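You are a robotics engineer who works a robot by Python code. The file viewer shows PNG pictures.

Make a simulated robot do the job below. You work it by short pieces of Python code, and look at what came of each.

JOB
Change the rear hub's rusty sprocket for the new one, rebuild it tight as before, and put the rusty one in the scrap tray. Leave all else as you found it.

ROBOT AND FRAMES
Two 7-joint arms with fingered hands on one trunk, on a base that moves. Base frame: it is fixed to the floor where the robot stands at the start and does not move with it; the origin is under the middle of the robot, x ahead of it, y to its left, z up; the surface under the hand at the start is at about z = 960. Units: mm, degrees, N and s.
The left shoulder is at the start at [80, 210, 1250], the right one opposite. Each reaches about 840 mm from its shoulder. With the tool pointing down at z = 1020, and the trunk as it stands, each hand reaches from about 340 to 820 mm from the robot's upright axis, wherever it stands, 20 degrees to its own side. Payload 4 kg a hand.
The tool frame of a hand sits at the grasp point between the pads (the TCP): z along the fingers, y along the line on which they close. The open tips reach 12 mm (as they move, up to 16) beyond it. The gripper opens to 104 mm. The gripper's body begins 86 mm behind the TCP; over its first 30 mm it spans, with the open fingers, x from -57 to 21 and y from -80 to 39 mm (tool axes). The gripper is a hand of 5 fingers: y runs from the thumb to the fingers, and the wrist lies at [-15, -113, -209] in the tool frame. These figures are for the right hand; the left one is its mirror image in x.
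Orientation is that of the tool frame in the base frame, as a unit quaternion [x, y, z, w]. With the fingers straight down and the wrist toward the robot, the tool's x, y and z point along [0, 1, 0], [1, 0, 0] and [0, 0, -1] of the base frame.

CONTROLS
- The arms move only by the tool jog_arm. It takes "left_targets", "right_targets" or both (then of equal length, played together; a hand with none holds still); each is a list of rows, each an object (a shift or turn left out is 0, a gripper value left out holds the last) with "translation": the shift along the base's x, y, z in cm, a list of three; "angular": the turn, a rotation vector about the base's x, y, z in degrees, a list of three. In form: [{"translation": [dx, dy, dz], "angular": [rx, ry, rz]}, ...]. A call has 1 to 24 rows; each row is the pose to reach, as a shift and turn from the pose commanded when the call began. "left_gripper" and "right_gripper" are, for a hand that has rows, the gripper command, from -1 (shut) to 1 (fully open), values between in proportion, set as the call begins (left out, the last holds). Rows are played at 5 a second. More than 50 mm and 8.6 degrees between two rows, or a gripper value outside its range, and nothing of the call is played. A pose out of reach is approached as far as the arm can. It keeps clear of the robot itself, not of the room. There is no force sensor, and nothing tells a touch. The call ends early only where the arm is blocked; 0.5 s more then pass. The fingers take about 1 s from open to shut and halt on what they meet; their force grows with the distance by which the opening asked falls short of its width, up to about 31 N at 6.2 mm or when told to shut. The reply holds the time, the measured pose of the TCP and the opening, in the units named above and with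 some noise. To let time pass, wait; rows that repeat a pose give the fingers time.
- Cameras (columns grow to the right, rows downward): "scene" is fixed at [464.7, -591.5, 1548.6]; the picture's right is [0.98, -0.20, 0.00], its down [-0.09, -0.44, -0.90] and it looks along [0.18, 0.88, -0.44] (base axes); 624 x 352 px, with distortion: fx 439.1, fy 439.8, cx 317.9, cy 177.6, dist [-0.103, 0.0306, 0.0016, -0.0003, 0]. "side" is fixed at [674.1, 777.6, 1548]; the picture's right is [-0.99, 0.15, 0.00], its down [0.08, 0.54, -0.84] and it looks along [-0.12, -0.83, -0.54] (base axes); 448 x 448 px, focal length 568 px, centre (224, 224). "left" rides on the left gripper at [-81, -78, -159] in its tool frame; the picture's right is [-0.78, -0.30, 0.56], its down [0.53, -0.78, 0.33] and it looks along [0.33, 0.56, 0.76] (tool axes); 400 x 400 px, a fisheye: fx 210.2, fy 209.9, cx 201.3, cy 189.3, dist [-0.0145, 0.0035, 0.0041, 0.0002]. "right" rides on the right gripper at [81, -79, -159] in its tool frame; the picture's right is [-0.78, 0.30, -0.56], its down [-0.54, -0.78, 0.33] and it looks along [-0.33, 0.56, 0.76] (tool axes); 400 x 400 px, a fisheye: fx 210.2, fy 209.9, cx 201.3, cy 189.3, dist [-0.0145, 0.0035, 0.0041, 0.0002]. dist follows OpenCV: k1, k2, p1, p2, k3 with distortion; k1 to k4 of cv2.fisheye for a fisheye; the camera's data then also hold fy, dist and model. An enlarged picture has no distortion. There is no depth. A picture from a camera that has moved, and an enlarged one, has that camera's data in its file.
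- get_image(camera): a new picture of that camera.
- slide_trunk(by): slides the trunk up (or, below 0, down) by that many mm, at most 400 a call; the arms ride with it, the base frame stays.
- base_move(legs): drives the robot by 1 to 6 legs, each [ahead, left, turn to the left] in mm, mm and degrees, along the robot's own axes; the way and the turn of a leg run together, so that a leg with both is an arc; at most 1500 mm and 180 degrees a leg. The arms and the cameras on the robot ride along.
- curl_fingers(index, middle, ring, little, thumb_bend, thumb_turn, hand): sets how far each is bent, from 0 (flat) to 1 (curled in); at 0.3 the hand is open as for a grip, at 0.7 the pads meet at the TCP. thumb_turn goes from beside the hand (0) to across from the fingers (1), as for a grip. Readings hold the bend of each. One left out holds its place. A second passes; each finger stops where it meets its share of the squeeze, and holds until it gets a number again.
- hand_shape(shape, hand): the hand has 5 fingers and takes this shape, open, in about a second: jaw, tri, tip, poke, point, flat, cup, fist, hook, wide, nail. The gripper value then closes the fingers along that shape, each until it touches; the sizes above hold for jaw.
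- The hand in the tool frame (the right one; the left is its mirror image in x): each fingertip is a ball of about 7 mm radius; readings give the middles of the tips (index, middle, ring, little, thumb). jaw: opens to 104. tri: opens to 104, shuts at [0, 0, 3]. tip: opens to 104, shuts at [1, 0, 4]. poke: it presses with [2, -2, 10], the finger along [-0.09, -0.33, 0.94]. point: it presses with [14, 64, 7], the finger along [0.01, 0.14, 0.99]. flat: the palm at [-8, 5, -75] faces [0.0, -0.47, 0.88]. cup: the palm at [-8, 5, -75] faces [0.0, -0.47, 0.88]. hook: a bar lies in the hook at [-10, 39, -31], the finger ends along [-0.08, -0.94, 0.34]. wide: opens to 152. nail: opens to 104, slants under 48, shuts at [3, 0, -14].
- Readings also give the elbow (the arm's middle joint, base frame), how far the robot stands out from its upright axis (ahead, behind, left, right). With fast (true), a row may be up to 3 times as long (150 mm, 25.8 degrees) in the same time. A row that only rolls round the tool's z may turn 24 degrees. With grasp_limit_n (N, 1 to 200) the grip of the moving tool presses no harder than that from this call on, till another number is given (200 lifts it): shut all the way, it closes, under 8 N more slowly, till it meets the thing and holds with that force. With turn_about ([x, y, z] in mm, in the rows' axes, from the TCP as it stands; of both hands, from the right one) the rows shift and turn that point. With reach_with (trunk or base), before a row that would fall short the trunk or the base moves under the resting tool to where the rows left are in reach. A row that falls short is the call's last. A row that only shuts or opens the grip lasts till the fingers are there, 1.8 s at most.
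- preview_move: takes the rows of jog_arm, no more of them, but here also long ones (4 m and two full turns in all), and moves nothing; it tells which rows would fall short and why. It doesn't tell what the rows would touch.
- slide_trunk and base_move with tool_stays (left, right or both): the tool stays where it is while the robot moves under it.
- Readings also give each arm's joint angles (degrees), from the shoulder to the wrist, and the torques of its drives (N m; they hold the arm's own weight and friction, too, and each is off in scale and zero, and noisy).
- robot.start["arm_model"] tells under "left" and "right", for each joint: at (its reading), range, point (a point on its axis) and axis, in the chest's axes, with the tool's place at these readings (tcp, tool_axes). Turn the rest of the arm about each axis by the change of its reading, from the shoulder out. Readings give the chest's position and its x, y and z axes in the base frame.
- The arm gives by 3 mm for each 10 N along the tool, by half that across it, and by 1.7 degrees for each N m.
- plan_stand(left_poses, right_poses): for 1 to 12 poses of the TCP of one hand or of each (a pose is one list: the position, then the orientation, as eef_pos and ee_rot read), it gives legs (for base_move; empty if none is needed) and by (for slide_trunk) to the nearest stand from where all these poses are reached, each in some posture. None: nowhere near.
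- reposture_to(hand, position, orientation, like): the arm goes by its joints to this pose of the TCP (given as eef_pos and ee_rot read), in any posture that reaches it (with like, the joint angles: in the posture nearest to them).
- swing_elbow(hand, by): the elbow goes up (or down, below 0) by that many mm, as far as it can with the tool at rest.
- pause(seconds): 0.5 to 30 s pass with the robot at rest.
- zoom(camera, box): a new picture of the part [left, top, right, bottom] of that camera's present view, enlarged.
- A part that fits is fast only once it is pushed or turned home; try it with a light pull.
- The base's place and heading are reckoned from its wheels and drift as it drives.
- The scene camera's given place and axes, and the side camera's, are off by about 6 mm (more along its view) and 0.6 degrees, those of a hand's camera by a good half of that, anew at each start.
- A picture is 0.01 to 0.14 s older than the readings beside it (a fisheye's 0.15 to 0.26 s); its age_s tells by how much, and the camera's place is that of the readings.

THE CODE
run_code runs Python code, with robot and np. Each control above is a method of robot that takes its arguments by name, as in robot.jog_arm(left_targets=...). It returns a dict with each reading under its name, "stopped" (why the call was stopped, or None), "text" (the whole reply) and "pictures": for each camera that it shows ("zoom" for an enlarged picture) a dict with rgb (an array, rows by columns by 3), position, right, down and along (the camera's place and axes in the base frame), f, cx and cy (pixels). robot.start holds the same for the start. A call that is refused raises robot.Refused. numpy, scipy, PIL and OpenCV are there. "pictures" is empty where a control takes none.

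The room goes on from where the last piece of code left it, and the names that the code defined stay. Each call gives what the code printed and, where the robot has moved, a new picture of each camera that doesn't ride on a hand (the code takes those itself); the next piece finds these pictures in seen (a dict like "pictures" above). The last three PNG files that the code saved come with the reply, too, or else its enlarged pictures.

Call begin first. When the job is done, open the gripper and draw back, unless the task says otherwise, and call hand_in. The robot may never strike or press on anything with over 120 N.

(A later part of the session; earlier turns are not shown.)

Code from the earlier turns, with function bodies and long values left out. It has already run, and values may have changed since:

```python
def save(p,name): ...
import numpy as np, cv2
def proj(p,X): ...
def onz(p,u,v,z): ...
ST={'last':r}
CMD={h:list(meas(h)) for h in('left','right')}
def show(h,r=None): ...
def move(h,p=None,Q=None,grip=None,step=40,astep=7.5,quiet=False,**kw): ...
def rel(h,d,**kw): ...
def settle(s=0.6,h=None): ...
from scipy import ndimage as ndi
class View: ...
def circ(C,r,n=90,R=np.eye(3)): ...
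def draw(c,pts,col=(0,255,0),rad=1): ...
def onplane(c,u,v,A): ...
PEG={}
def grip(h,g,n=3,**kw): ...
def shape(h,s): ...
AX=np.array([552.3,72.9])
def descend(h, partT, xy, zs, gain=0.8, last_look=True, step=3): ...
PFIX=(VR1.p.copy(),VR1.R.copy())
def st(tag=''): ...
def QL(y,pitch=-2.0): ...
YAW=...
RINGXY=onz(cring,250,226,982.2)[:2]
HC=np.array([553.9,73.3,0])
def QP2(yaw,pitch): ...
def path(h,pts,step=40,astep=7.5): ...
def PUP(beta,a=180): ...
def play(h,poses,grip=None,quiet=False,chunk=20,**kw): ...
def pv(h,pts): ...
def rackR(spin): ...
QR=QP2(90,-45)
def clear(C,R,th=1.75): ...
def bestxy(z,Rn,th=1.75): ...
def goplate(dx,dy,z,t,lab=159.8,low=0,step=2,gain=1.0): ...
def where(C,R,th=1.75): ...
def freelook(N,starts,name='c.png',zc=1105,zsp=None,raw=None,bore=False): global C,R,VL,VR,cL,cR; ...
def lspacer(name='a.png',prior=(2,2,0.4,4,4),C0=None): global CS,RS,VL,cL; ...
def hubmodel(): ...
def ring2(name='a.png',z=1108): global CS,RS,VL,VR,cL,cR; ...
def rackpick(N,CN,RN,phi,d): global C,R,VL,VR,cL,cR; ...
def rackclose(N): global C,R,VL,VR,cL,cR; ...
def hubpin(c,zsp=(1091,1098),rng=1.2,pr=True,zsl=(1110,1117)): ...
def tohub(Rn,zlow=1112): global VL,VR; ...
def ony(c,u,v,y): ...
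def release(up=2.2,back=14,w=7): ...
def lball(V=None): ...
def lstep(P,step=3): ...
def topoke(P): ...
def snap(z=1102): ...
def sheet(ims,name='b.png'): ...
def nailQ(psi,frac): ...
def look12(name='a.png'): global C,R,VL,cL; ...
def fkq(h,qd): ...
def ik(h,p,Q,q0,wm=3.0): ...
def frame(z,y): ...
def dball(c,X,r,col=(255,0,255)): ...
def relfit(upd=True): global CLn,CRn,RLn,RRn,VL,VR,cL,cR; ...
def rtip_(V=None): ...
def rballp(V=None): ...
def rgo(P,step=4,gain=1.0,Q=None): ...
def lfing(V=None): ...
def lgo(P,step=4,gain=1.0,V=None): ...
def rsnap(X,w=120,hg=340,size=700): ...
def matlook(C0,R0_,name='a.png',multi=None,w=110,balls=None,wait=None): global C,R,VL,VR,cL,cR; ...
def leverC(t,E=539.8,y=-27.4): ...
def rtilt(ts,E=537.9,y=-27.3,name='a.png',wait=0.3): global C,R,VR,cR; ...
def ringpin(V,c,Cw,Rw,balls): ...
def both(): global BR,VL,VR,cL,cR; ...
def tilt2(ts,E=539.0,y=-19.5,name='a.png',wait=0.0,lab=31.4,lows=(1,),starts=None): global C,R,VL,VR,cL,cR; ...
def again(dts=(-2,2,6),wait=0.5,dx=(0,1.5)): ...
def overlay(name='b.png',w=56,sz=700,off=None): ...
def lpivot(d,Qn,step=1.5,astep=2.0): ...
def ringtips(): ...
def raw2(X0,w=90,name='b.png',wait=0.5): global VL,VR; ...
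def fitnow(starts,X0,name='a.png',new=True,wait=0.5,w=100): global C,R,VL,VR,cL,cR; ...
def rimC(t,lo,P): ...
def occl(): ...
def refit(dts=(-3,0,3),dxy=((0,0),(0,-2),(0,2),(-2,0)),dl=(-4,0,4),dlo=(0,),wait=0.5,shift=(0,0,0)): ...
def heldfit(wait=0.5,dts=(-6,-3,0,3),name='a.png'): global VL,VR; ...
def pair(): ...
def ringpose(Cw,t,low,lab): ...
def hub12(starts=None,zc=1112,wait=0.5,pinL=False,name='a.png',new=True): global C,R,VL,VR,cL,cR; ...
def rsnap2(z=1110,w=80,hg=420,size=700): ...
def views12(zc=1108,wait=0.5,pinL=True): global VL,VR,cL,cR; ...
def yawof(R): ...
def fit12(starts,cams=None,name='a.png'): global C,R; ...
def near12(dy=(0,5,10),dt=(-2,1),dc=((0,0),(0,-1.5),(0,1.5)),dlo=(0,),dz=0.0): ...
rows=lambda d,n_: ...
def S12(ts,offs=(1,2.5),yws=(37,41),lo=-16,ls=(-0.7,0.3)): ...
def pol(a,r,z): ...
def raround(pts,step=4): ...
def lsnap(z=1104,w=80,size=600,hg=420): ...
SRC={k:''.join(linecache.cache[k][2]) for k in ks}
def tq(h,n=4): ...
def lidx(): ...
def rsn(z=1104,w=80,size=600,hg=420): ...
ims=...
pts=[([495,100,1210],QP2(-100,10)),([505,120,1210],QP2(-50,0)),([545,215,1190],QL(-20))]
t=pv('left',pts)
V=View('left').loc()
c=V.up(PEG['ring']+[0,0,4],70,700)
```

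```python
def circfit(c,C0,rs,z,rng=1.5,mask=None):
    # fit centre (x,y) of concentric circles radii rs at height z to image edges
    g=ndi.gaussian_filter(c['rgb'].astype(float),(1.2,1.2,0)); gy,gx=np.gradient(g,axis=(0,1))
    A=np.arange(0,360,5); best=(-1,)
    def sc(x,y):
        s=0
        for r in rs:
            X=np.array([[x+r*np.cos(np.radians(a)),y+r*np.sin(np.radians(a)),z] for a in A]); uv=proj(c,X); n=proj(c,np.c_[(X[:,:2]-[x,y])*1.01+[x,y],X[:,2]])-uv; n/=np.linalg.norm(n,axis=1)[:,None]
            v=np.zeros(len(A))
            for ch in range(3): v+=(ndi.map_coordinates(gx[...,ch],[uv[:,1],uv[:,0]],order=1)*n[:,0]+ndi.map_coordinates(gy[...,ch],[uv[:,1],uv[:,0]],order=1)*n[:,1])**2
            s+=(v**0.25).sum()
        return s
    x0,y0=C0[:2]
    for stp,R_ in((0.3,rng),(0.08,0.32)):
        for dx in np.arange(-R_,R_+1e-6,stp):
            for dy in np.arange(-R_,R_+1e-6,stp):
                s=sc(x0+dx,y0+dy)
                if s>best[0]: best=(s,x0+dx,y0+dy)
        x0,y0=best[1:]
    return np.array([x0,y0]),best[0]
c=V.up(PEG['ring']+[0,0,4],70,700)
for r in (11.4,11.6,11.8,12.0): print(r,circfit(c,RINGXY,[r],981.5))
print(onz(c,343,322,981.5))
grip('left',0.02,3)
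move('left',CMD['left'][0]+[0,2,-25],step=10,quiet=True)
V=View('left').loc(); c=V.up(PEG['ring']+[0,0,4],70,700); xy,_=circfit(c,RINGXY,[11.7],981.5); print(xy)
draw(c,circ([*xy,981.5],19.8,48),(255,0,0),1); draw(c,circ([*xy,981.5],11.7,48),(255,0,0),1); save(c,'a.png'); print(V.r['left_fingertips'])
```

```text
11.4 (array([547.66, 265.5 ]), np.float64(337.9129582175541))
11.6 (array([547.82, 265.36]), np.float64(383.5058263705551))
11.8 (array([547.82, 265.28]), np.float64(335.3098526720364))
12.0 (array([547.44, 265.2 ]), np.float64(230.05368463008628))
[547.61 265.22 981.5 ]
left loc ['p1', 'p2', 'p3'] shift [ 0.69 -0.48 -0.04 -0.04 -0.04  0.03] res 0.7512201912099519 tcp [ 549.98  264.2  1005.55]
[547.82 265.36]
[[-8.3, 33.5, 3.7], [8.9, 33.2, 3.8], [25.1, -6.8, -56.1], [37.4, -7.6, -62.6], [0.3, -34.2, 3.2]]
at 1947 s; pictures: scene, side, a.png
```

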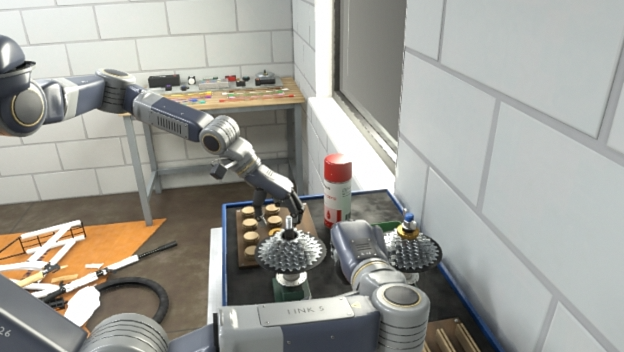

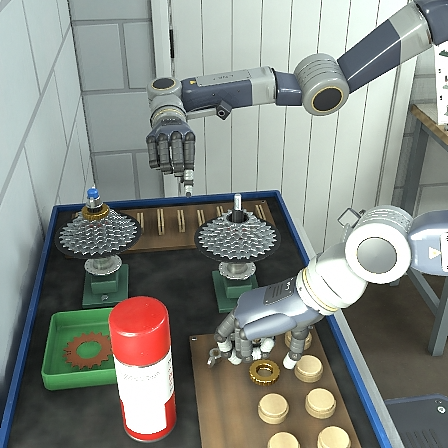

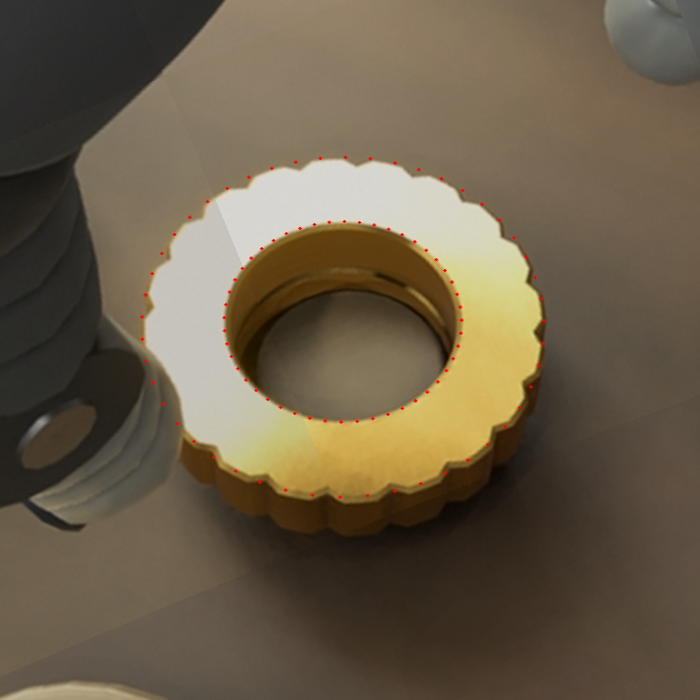

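```python
RINGXY=np.array([547.8,265.35]); Q=QL(-20,-1.0)
move('left',None,Q,quiet=True)
V=descend('left',np.array([-0.2,-0.5,0]),RINGXY,[990,981.3],step=3)
e=np.array([*RINGXY,981.3])-(V.p+V.R@[-0.2,-0.5,0]); print(e)
if np.abs(e).max()>0.7: rel('left',e*0.6,quiet=True)
tau0=np.array(ST['last']['left_joint torques'])
grip('left',-1,7,grasp_limit_n=10); st('closed')
V=View('left').loc(); c=V.up([*RINGXY,978],70,600); ims=[c['rgb']]
rel('left',[0,0,12],step=2,quiet=True); rel('left',[0,0,20],step=5,quiet=True); st('up')
V=View('left').loc(); c=V.up(V.p+[0,0,-3],70,600); ims.append(c['rgb']); sheet(ims,'a.png')
```

```text
at [ 549.12  264.53 1004.9 ] n 3 e [ -1.32   0.82 -14.9 ]
 at [548.44 265.23 990.13] n 3 e [-0.64  0.12 -8.83]
 end [548.15 265.92 981.91] off [0.35 0.57] cmd-true [-0.76  1.52 -0.65]
[-0.35 -0.57 -0.61]
closed pos [548.8 265.5 981.7] err [ 0.87 -1.96  0.43] rot [ 0.08 -0.08  0.05] w 32.2 [[-8.0, 23.4, 3.7], [7.9, 21.7, 3.6], [0.6, -26.3, 3.6]] F [ 0.05 -0.15 -0.23] t7 0.02
left loc ['p1', 'p2', 'p3'] shift [ 0.67 -0.14  0.52 -0.03 -0.03 -0.  ] res 0.4114345110750211 tcp [548.65 266.   981.93]
up pos [ 549.1  265.9 1014.2] err [ 1.17 -1.56  0.93] rot [ 0.14 -0.18  0.05] w 32.2 [[-8.0, 23.4, 3.7], [7.9, 21.7, 3.6], [0.6, -26.3, 3.6]] F [ 0.19 -0.27 -0.44] t7 -0.01
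left loc ['p1', 'p2', 'p3'] shift [ 0.89  0.72  0.63 -0.   -0.04 -0.04] res 1.014741265185452 tcp [ 548.59  266.66 1014.12]
at 1957 s; pictures: scene, side, a.png
```

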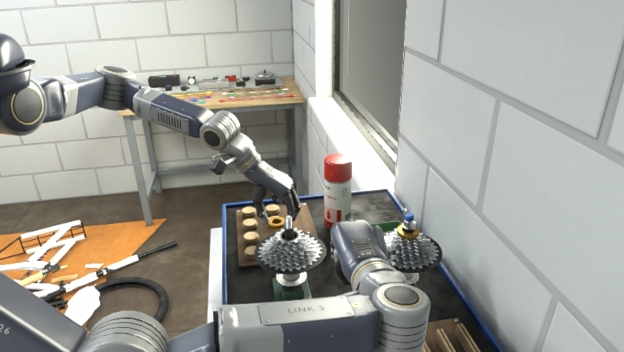

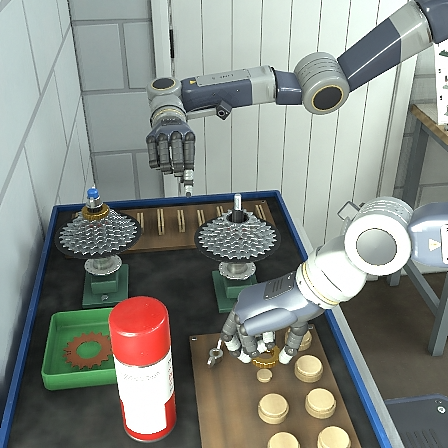

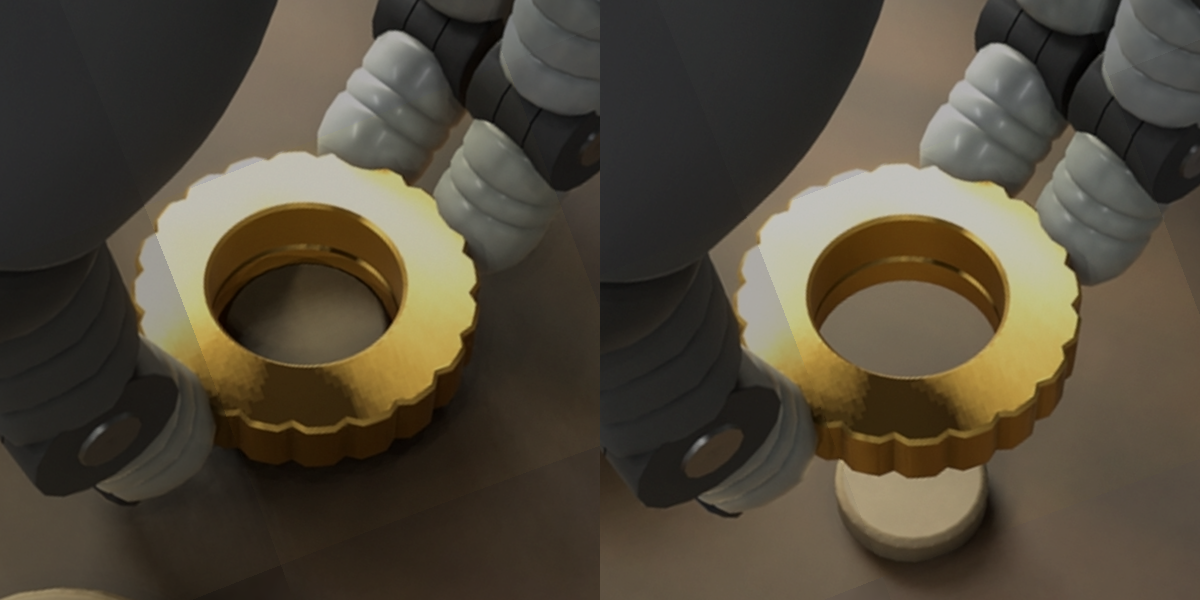

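```python
print(PFIX[0],CMD['right'][0])
move('left',[CMD['left'][0][0],CMD['left'][0][1],1190],step=25,quiet=True)
pts=[([554.3,73.4,1190],QL(0,-1)),([554.3,73.4,1190],QL(50,-1)),([554.3,73.4,1110],QL(50,-1))]
print(pv('left',pts))
move('left',*pts[0],step=25,quiet=True); move('left',[554.3,73.4,1165],step=12,quiet=True); show('left'); print(ST['last']['left_elbow'])
VL=View('left').loc(); VR=View('right',wait=0).loc(); Xc=VL.p+[0,0,-3]
cL=VL.up(Xc,70,800,'a.png',hgt=640); cR=VR.up(Xc+[0,0,-10],70,800,'b.png',hgt=640)
```

```text
[ 577.73  -59.18 1085.34] [ 622.  -12. 1104.]
every row is in reach
left t 1963.9 pos [ 555.8   71.7 1166.7] err [ 1.5 -1.7  1.7] roterr [-0.08  0.11 -0.  ] w 31.2 J [28.3, 98.4, -91.2, 94.9, 62.3, -74.1, 72.3] stop None
[332.6, 365.7, 1389.0]
left loc ['r1', 'p2', 'p3', 'p4'] shift [ 0.67 -0.8   0.53 -0.06 -0.01  0.09] res 0.5724281956480933 tcp [ 555.63   71.17 1166.86]
right loc ['p1'] shift [-0.16  0.32  0.51  0.04  0.    0.01] res 0.2733084542171387 tcp [ 620.39  -10.58 1105.39]
at 1964 s; pictures: scene, side, a.png, b.png
```

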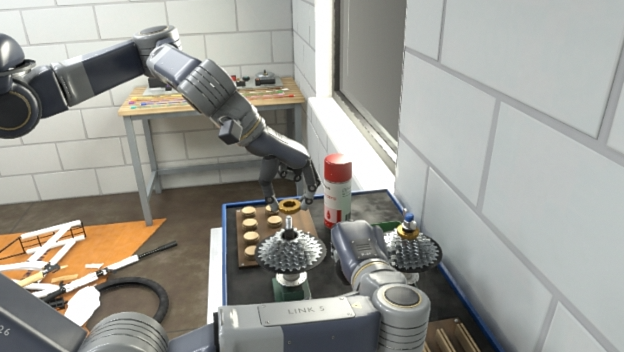

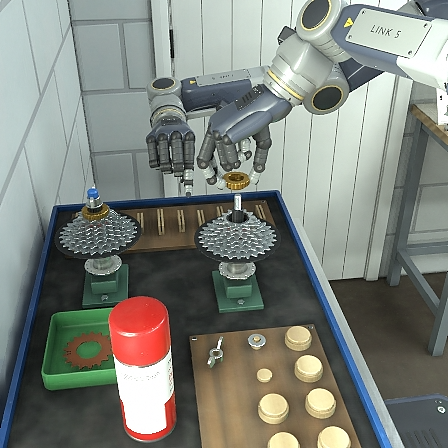

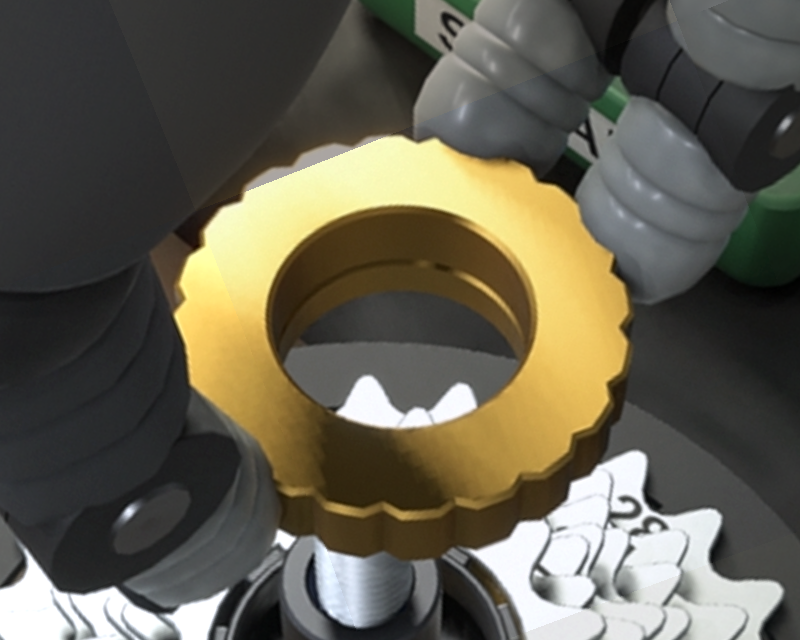

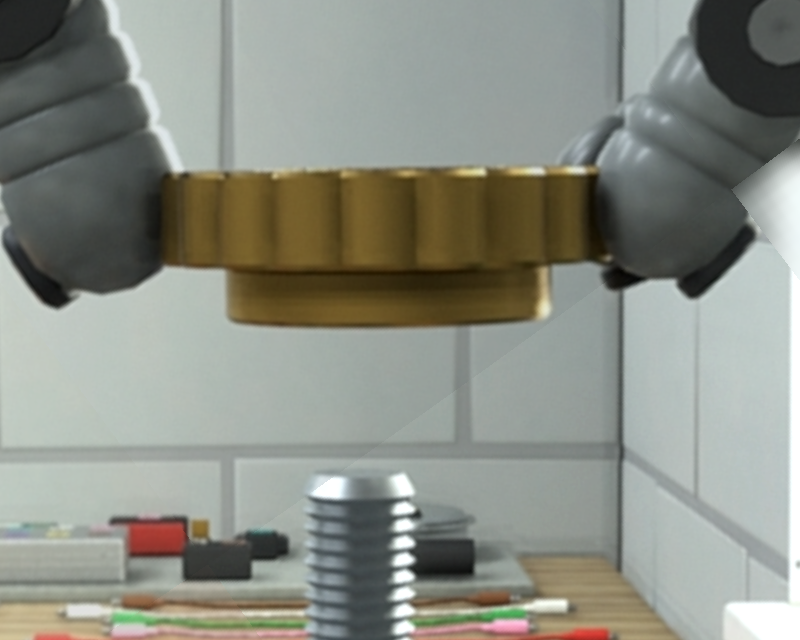

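```python
print(onplane(cR,389,168,AX),onplane(cR,389,322,AX),onplane(cR,360.5,472,AX))
dz=1140.1-onplane(cR,360.5,472,AX)[1]; ztop=onplane(cR,389,170,AX)[1]+dz; print('top',ztop)
xy,_=circfit(cL,onz(cL,402,317,ztop),[11.65],ztop); print(xy,xy-AX,(xy-AX)@cR['right'][:2])
RTOP=VL.R.T@(np.array([*xy,ztop])-VL.p); print('ring top in tool',RTOP)
move('left',[552.5,74,1160],QL(50,-0.3),step=10,quiet=True); show('left')
def lockviews(zc,w=70,hg=560):
    global VL,VR,cL,cR
    VL=View('left').loc(False); VR=View('right',wait=0).loc(False)
    cL=VL.up([*AX,zc],w,800,hgt=hg); cR=VR.up([*AX,zc],w,800,hgt=hg)
    X=VL.p+VL.R@RTOP; xy,_=circfit(cL,X,[11.65],X[2]); print(' t',ST['last']['t'],len(VL.obs),'pred',X-[*AX,0],'fit',xy-AX,'w',VL.r['left_width'],'cmd-true',CMD['left'][0]-VL.p)
    return np.array([*xy,X[2]])
X=lockviews(1150); sheet([cL['rgb'],cR['rgb']],'a.png')
```

```text
[   2.47 1167.14] [   2.47 1153.6 ] [  -0.05 1140.34]
top 1166.7216288802417
[554.82  70.25] [ 2.52 -2.65] 2.68853977806847
ring top in tool [-0.92 -0.82  0.12]
left t 1966.3 pos [ 552.8   72.7 1161.6] err [ 0.3 -1.3  1.6] roterr [0.2  0.04 0.23] w 31.5 J [9.6, 98.4, -94.6, 78.1, 65.4, -104.4, 114.6] stop None
 t 1966.8 2 pred [   1.47   -1.81 1161.04] fit [ 2.07 -1.65] w 32.3 cmd-true [-1.08  1.69 -1.17]
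at 1967 s; pictures: scene, side, a.png
```

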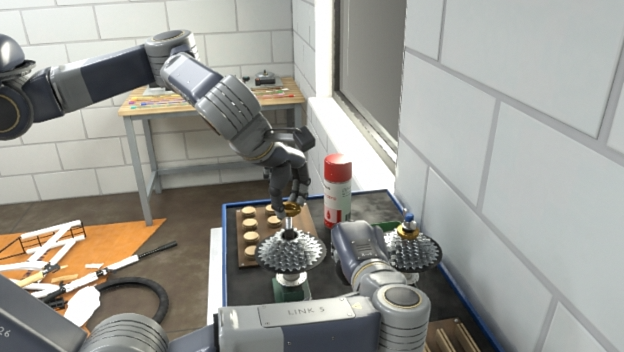

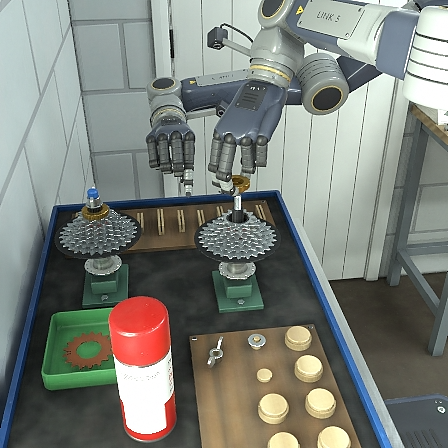

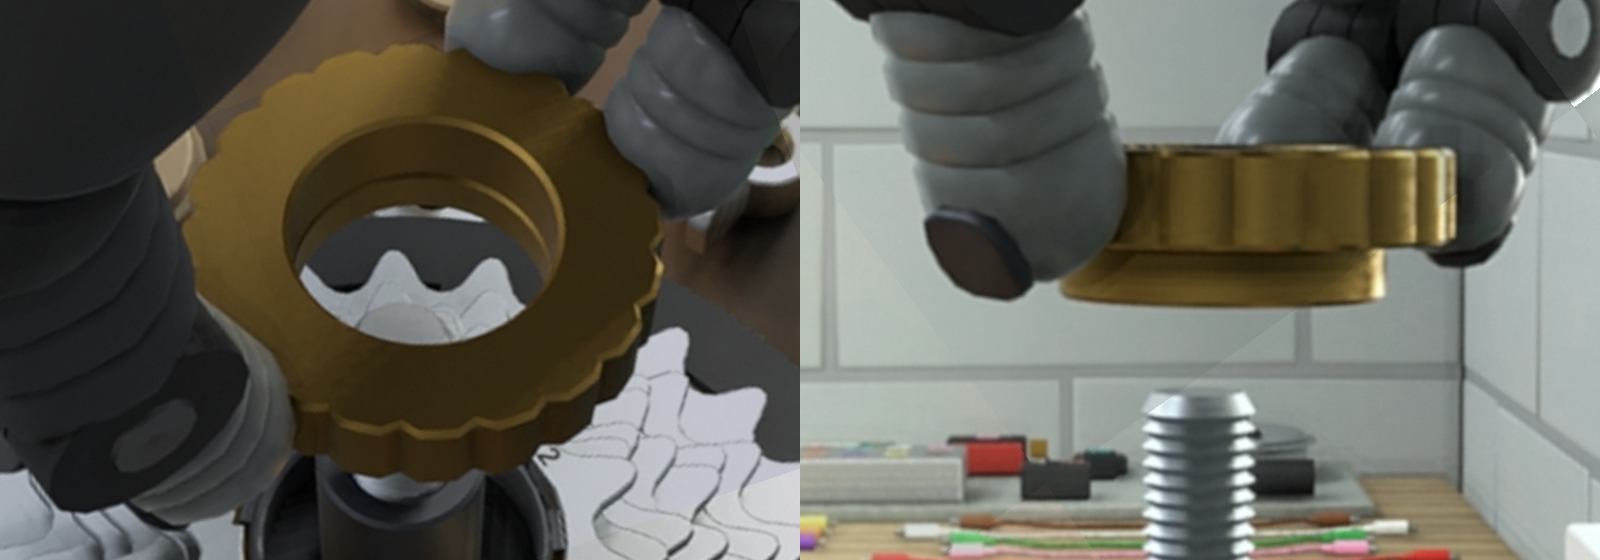

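```python
RTOP=VL.R.T@(X-VL.p); print(RTOP)
rel('left',[-1.7,1.3,-8],step=4,quiet=True)
for zt in (1135,1122,1116.5):
    X=lockviews(1120); e=np.r_[(AX-X[:2])*0.7,zt-X[2]]; rel('left',e,step=3,quiet=True)
X=lockviews(1111); draw(cL,circ([*AX,X[2]],11.65,36),(255,0,0),1)
for z in (1101,1103.5): draw(cR,circ([*AX,z],14.25,36),(255,0,0),1)
sheet([cL['rgb'],cR['rgb']],'a.png')
```

```text
[-1.28 -0.31  0.13]
 t 1968.1 2 pred [   0.46    0.05 1153.73] fit [0.46 0.05] w 32.3 cmd-true [-1.17  1.29 -1.86]
 t 1970.4 2 pred [   0.89   -0.78 1135.08] fit [ 0.89 -0.78] w 32.3 cmd-true [-1.93  2.08 -1.94]
 t 1972.5 1 pred [  -0.66    0.07 1120.84] fit [-0.66  0.07] w 32.3 cmd-true [-1.    1.79 -0.78]
 t 1973.7 1 pred [  -0.17   -0.08 1116.86] fit [-0.25 -0.16] w 32.3 cmd-true [-1.03  1.89 -1.14]
at 1974 s; pictures: scene, side, a.png
```

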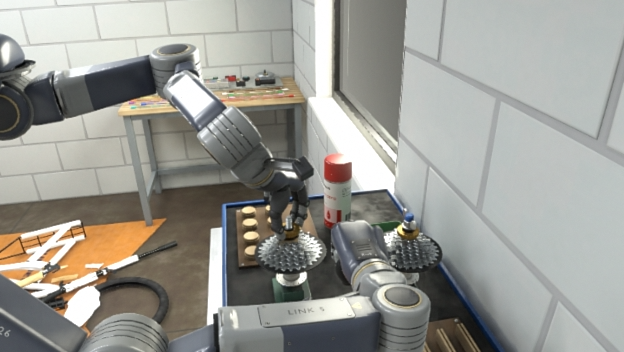

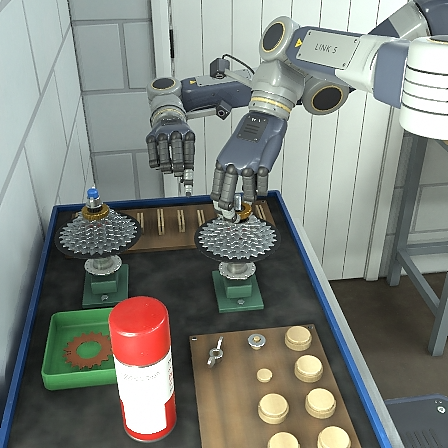

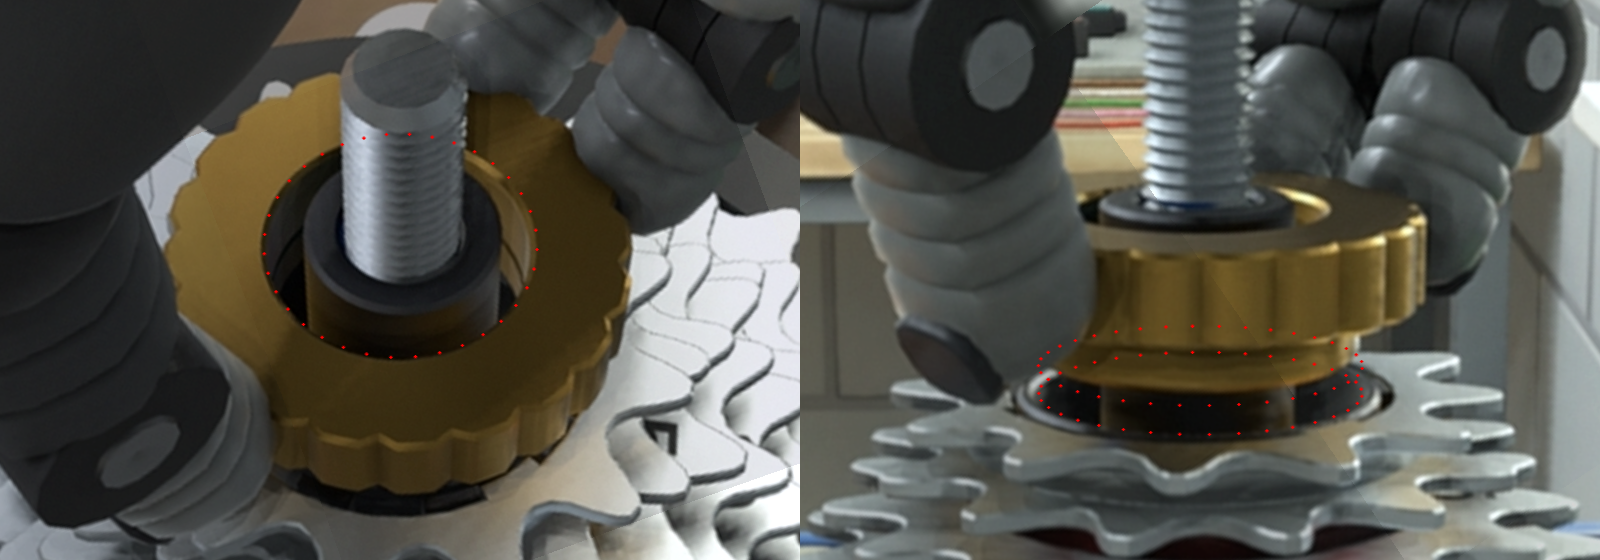

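```python
tau0=tq('left',2)
def lockshow(zc=1108,name='a.png'):
    X=lockviews(zc); draw(cL,circ([*AX,X[2]],11.65,36),(255,0,0),1)
    sheet([cL['rgb'],cR['rgb']],name); return X
rel('left',[0.2,0.1,-2.0],step=1,quiet=True); st('1'); X=lockviews(1108); ims=[cL['rgb'],cR['rgb']]
rel('left',np.r_[(AX-X[:2])*0.5,-1.5],step=0.75,quiet=True); st('2'); X=lockviews(1108)
rel('left',np.r_[(AX-X[:2])*0.5,-1.2],step=0.6,quiet=True); st('3'); X=lockviews(1108); ims+=[cL['rgb'],cR['rgb']]
sheet(ims,'a.png')
```

```text
1 pos [ 551.3   73.8 1114. ] err [ 0.78 -2.06  0.15] rot [ 0.31 -0.    0.12] w 32.4 [[-8.6, 21.5, 3.6], [8.4, 21.7, 4.1], [0.6, -26.3, 3.6]] F [-0.93  1.3  -0.29] t7 0.1
 t 1976.4 1 pred [   0.29    0.38 1113.35] fit [0.13 0.46] w 32.4 cmd-true [-1.29  1.53  0.37]
2 pos [ 551.4   73.6 1113.8] err [ 0.95 -2.03  1.45] rot [ 0.16 -0.07  0.01] w 32.4 [[-9.0, 22.7, 4.0], [8.6, 22.2, 4.3], [0.6, -26.3, 3.6]] F [-1.64  1.85  1.61] t7 0.21
 t 1977.6 1 pred [   0.19    0.16 1112.88] fit [-0.11  0.54] w 32.4 cmd-true [-1.26  1.52 -0.66]
3 pos [ 551.4   73.5 1113.5] err [ 0.9  -1.86  2.35] rot [ 0.27 -0.11  0.01] w 32.4 [[-9.0, 22.7, 4.0], [8.6, 22.2, 4.3], [0.6, -26.3, 3.6]] F [-1.3   2.05  4.27] t7 0.08
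 t 1978.9 1 pred [   0.13    0.08 1112.76] fit [-0.17  0.68] w 32.4 cmd-true [-1.14  1.33 -1.75]
at 1979 s; pictures: scene, side, a.png
```

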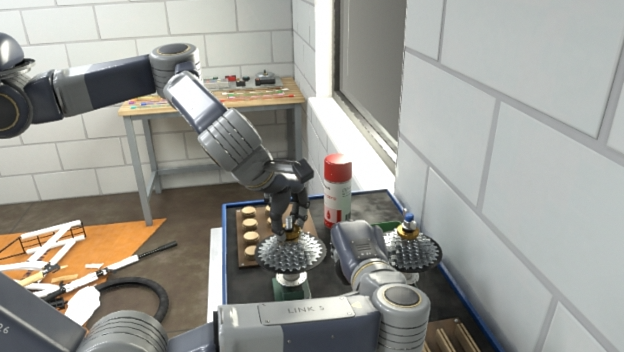

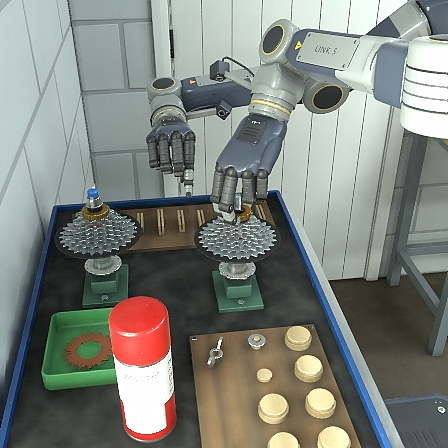

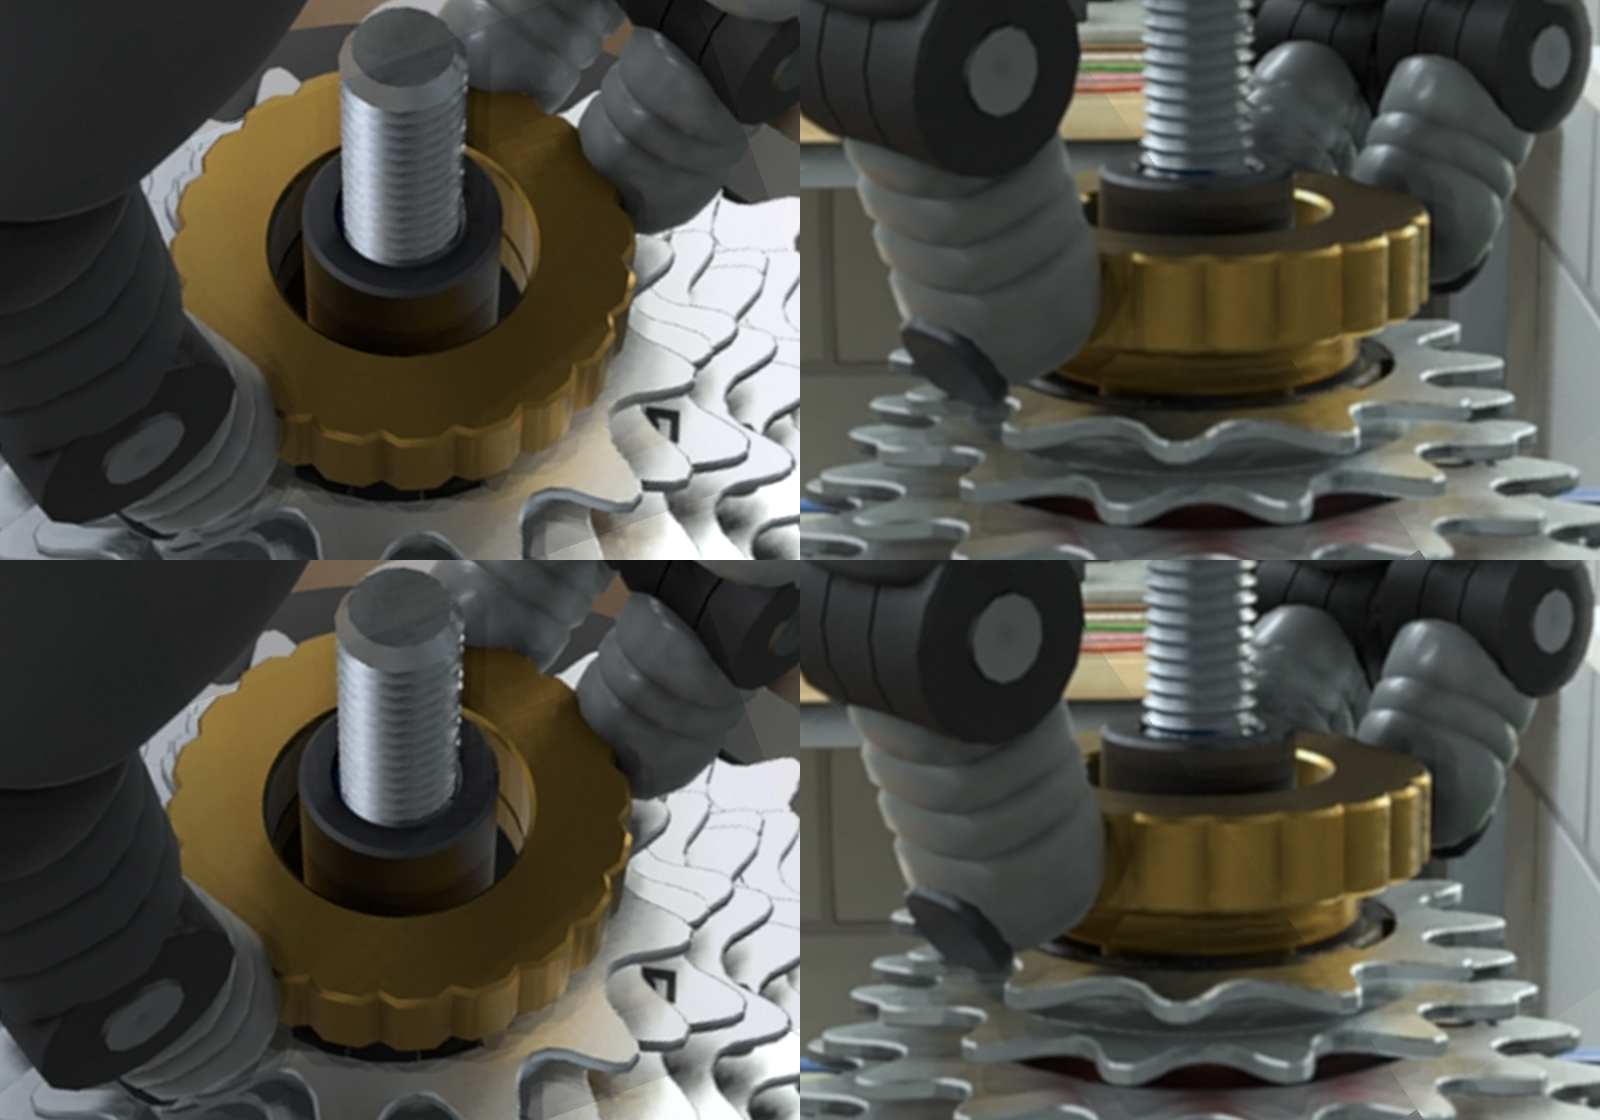

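```python
HC0=CMD['left'][0]+CMD['left'][1]@RTOP; print(HC0)
def lturn(y1,dz=0,pitch=-0.3,astep=5,d=(0,0)):
    global YAW,HC0
    n=max(1,int(np.ceil(abs(y1-YAW)/astep))); poses=[]
    for k in range(1,n+1):
        Q=QL(YAW+(y1-YAW)*k/n,pitch); poses.append((HC0+np.r_[d,dz]*k/n-Q@RTOP,Q))
    play('left',poses,quiet=True,chunk=24); YAW=y1; HC0=HC0+np.r_[d,dz]
YAW=50; ims=[]
for y in (10,-35,-80):
    lturn(y,-0.05); X=lockviews(1108); st(y); ims+=[cv2.resize(cL['rgb'],(600,420)),cv2.resize(cR['rgb'],(600,420))]
sheet(ims,'a.png'); show('left')
```

```text
[ 551.29   74.31 1111.02]
 t 1981.5 3 pred [   0.28   -0.07 1113.56] fit [0.5  0.61] w 32.6 cmd-true [-1.29  1.47 -2.59]
10 pos [ 553.1   73.  1113.7] err [ 1.73 -2.62  2.6 ] rot [ 0.23 -0.09 -0.02] w 32.6 [[-9.1, 21.7, 3.5], [8.4, 22.3, 3.8], [-0.3, -24.9, 3.0]] F [-1.55  1.55  3.32] t7 -0.03
 t 1984.2 4 pred [   0.33    0.27 1113.25] fit [0.55 0.27] w 32.4 cmd-true [-1.34  1.13 -2.32]
-35 pos [ 553.1   73.9 1113.6] err [ 0.83 -1.28  2.55] rot [-0.28 -0.12  0.18] w 32.4 [[-9.1, 21.7, 3.5], [8.4, 22.3, 3.8], [-0.5, -25.6, 3.1]] F [-2.21  3.35  2.21] t7 -0.06
 t 1986.8 4 pred [   0.34   -0.19 1113.14] fit [ 0.42 -0.33] w 32.6 cmd-true [-1.35  1.59 -2.27]
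-80 pos [ 553.9   72.8 1113.1] err [ 1.3  -1.42  2.1 ] rot [-0.41  0.22  0.1 ] w 32.6 [[-9.1, 21.7, 3.5], [8.4, 22.3, 3.8], [-0.5, -25.6, 3.1]] F [ 0.01  4.72 -3.15] t7 -0.02
left t 1986.8 pos [ 553.9   72.8 1113.1] err [ 1.3  -1.42  2.1 ] roterr [-0.41  0.22  0.1 ] w 32.6 J [32.7, 83.3, -84.9, 71.0, 108.8, -65.4, -47.5] stop None
at 1987 s; pictures: scene, side, a.png
```

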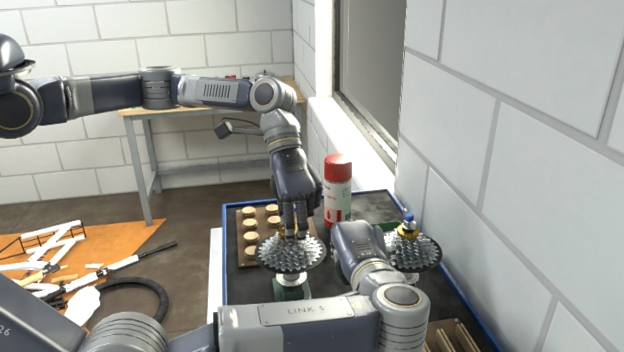

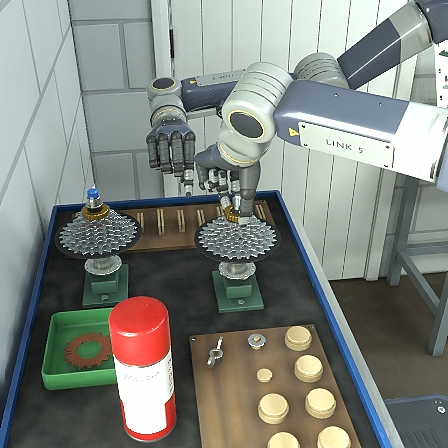

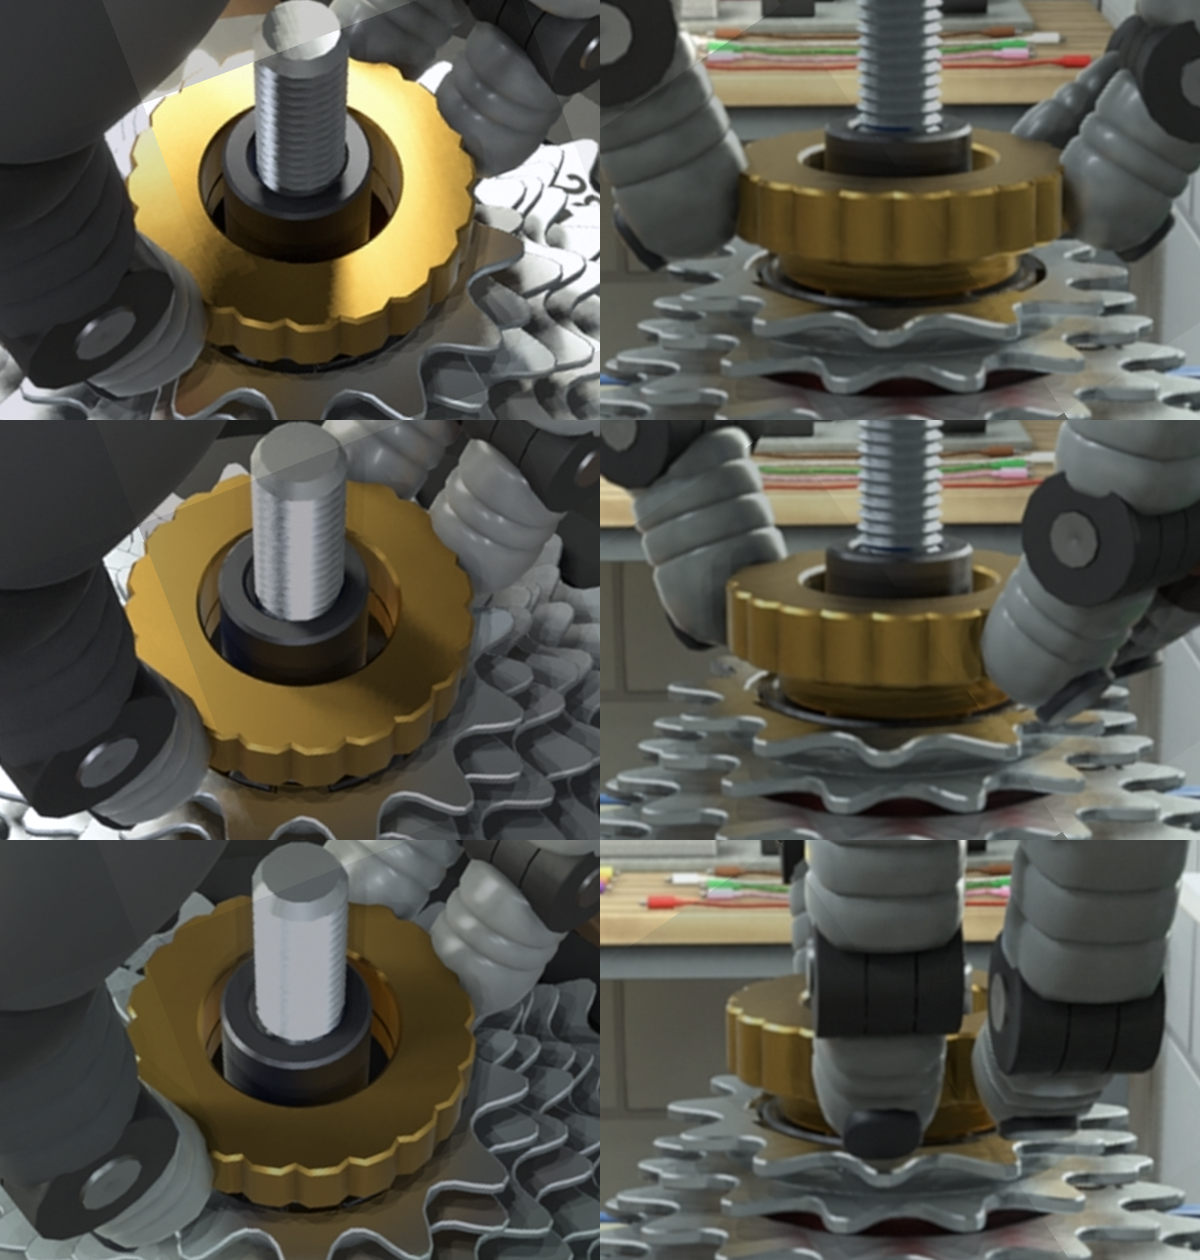

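```python
def ringz(name=None,zc=1108):
    global VR,cR
    VR=View('right',wait=0).loc(False); cR=VR.up([*AX,zc],60,600,hgt=360)
    g=cR['rgb'].astype(float); col=g[:,270:330].mean(1); gold=(col[:,0]-col[:,2])/(col.sum(1)+30)
    return cR['rgb']
def back(y0,z,gopen=0.05,pitch=-1.0):
    global YAW
    grip('left',gopen,3)
    move('left',[HC[0],HC[1],z+2],QL(y0,pitch),astep=8,quiet=True); YAW=y0
def grabturn(y1,z,dz,lim=12,pitch=-1.0):
    global YAW
    move('left',[HC[0],HC[1],z],step=1,quiet=True); grip('left',-1,4,grasp_limit_n=lim); st('grip')
    move('left',[HC[0],HC[1],z+dz],QL(y1,pitch),astep=6,quiet=True); YAW=y1; st('end')
HC=np.array([551.2,74.4,1112.0]); RINGROT=130
rel('left',[0,0,1.2],quiet=True); grip('left',0.05,3); move('left',[HC[0],HC[1],1114.5],QL(0,-1),astep=8,quiet=True); settle(); ims=[ringz()]
move('left',None,QL(52,-1),astep=8,quiet=True)
grabturn(-80,1112.0,-0.8); RINGROT+=132
grip('left',0.05,3); move('left',[HC[0],HC[1],1114.5],QL(0,-1),astep=8,quiet=True); settle(); ims.append(ringz())
sheet(ims,'a.png')
```

```text
grip pos [ 551.9   72.6 1114.6] err [ 0.7 -1.8  2.6] rot [ 0.36 -0.27  0.19] w 29.8 [[-9.0, 22.7, 3.6], [9.1, 23.1, 4.1], [0.0, -24.8, 2.9]] F [1.1  0.82 0.16] t7 -0.05
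end pos [ 551.4   72.4 1114.2] err [ 0.2 -2.   3. ] rot [-0.48 -0.19 -0.13] w 30.0 [[-9.0, 22.7, 3.6], [8.5, 21.6, 4.2], [0.0, -24.8, 2.9]] F [-1.41  4.42 -5.38] t7 -0.14
at 2007 s; pictures: scene, side, a.png
```

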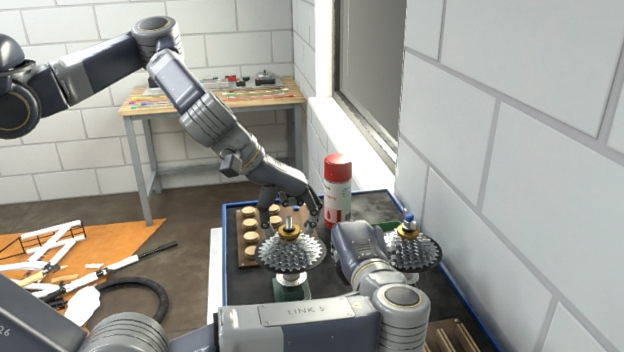

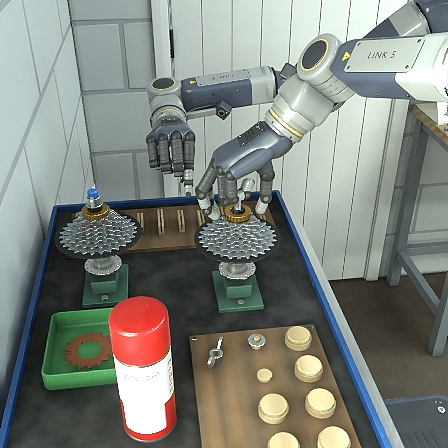

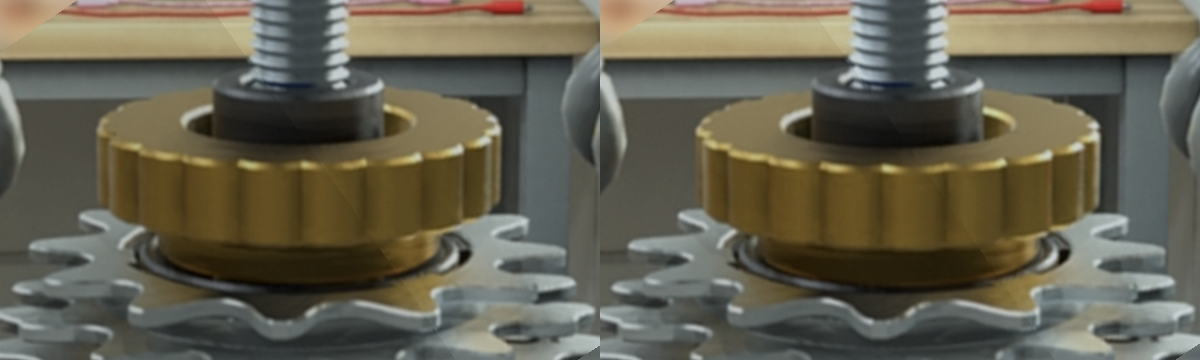

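```python
def ringtop(ims=None):
    settle(); im=ringz(); g=im.astype(float).mean(2)
    # front top edge (bright bevel) and the 12T's front tooth as a reference
    p=ndi.gaussian_filter1d(g[:,255:345].mean(1),1.5); j=150+np.argmax((p[150:215]-p[156:221]))
    X=onplane(cR,300,j,AX+19.8*(cR['position'][:2]-AX)/np.linalg.norm(cR['position'][:2]-AX)); print(' rot',RINGROT,'row',j,'top z %.2f'%X[1])
    if ims is not None: ims.append(im)
ims=[]; ringtop(ims)
for k in range(5):
    zt=1114-RINGROT/360; z=max(zt-1.8,1110.3)
    move('left',[HC[0],HC[1],z+2],QL(52,-1),astep=8,quiet=True)
    grabturn(-80,z,-0.5); RINGROT+=132
    grip('left',0.05,3); move('left',[HC[0],HC[1],z+2],QL(0,-1),astep=8,quiet=True); ringtop(ims)
sheet(ims,'a.png'); show('left'); print(ST['last']['left_elbow'])
```

```text
rot 262 row 170 top z 1113.60
grip pos [ 551.9   72.7 1113.1] err [ 0.7  -1.7   1.63] rot [ 0.15 -0.19 -0.07] w 31.5 [[-9.2, 23.4, 4.6], [9.1, 23.5, 3.9], [-0.3, -24.7, 2.8]] F [ 0.83  0.97 -0.18] t7 -0.06
end pos [ 551.8   73.1 1113.4] err [ 0.6  -1.3   2.43] rot [-0.6  -0.08 -0.02] w 30.1 [[-9.4, 22.0, 4.0], [8.8, 23.0, 4.6], [-1.3, -25.9, 3.1]] F [-3.53  3.74 -2.35] t7 -0.26
 rot 394 row 173 top z 1113.31
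grip pos [ 553.4   74.1 1112.9] err [ 2.2  -0.3   1.79] rot [ 0.18 -0.08 -0.07] w 31.7 [[-9.1, 21.3, 4.4], [8.7, 23.1, 4.3], [-0.4, -26.5, 3.1]] F [ 0.29  0.15 -0.02] t7 0.01
end pos [ 551.2   71.9 1113.2] err [ 0.   -2.5   2.59] rot [-0.49 -0.07 -0.13] w 27.8 [[-9.0, 19.3, 4.0], [9.5, 19.9, 4.2], [-0.6, -23.3, 2.4]] F [-4.34  3.27 -2.67] t7 -0.24
 rot 526 row 177 top z 1112.93
grip pos [ 553.    74.2 1111.7] err [ 1.8  -0.2   0.96] rot [ 0.22  0.03 -0.06] w 31.8 [[-9.0, 21.7, 3.8], [8.8, 23.3, 3.4], [-0.1, -24.0, 2.5]] F [0.38 0.27 1.3 ] t7 -0.01
end pos [ 551.3   72.1 1112.5] err [ 0.1  -2.3   2.26] rot [-0.29  0.29 -0.02] w 28.6 [[-7.4, 20.1, 3.2], [9.1, 19.2, 3.3], [-1.2, -22.0, 1.7]] F [ 0.66  4.91 -2.34] t7 0.04
 rot 658 row 182 top z 1112.46
grip pos [ 552.4   72.  1111.6] err [ 1.2  -2.4   1.23] rot [-0.07  0.25  0.08] w 32.4 [[-7.8, 22.4, 2.1], [8.8, 23.9, 4.5], [-0.4, -23.3, 2.2]] F [-1.15 -1.07  0.89] t7 0.01
end pos [ 551.7   73.6 1112.6] err [ 0.5  -0.8   2.73] rot [-0.35 -0.4   0.1 ] w 25.1 [[-8.6, 19.1, 3.3], [9.3, 19.0, 4.8], [-3.1, -20.6, 3.4]] F [-2.28  4.68  0.03] t7 -0.24
 rot 790 row 186 top z 1112.07
grip pos [ 551.5   72.2 1110.7] err [ 0.3 -2.2  0.4] rot [ 0.33 -0.01  0.08] w 34.8 [[-9.3, 22.5, 3.8], [9.2, 26.8, 4.5], [0.3, -23.9, 3.3]] F [-0.12  0.53  2.14] t7 -0.05
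end pos [ 550.1   72.3 1112.1] err [-1.1 -2.1  2.3] rot [-0.29  0.29 -0.02] w 30.6 [[-8.8, 22.7, 3.7], [8.6, 19.4, 3.2], [-8.7, -21.1, 2.4]] F [-3.91  1.75 -0.48] t7 -0.36
 rot 922 row 190 top z 1111.71
left t 2082.1 pos [ 551.8   72.1 1113.4] err [ 0.6 -2.3  1.1] roterr [-0.16  0.03  0.16] w 55.3 J [24.5, 107.4, -111.7, 95.9, 64.6, -57.0, 85.1] stop None
[333.4, 347.9, 1440.7]
at 2082 s; pictures: scene, side, a.png
```

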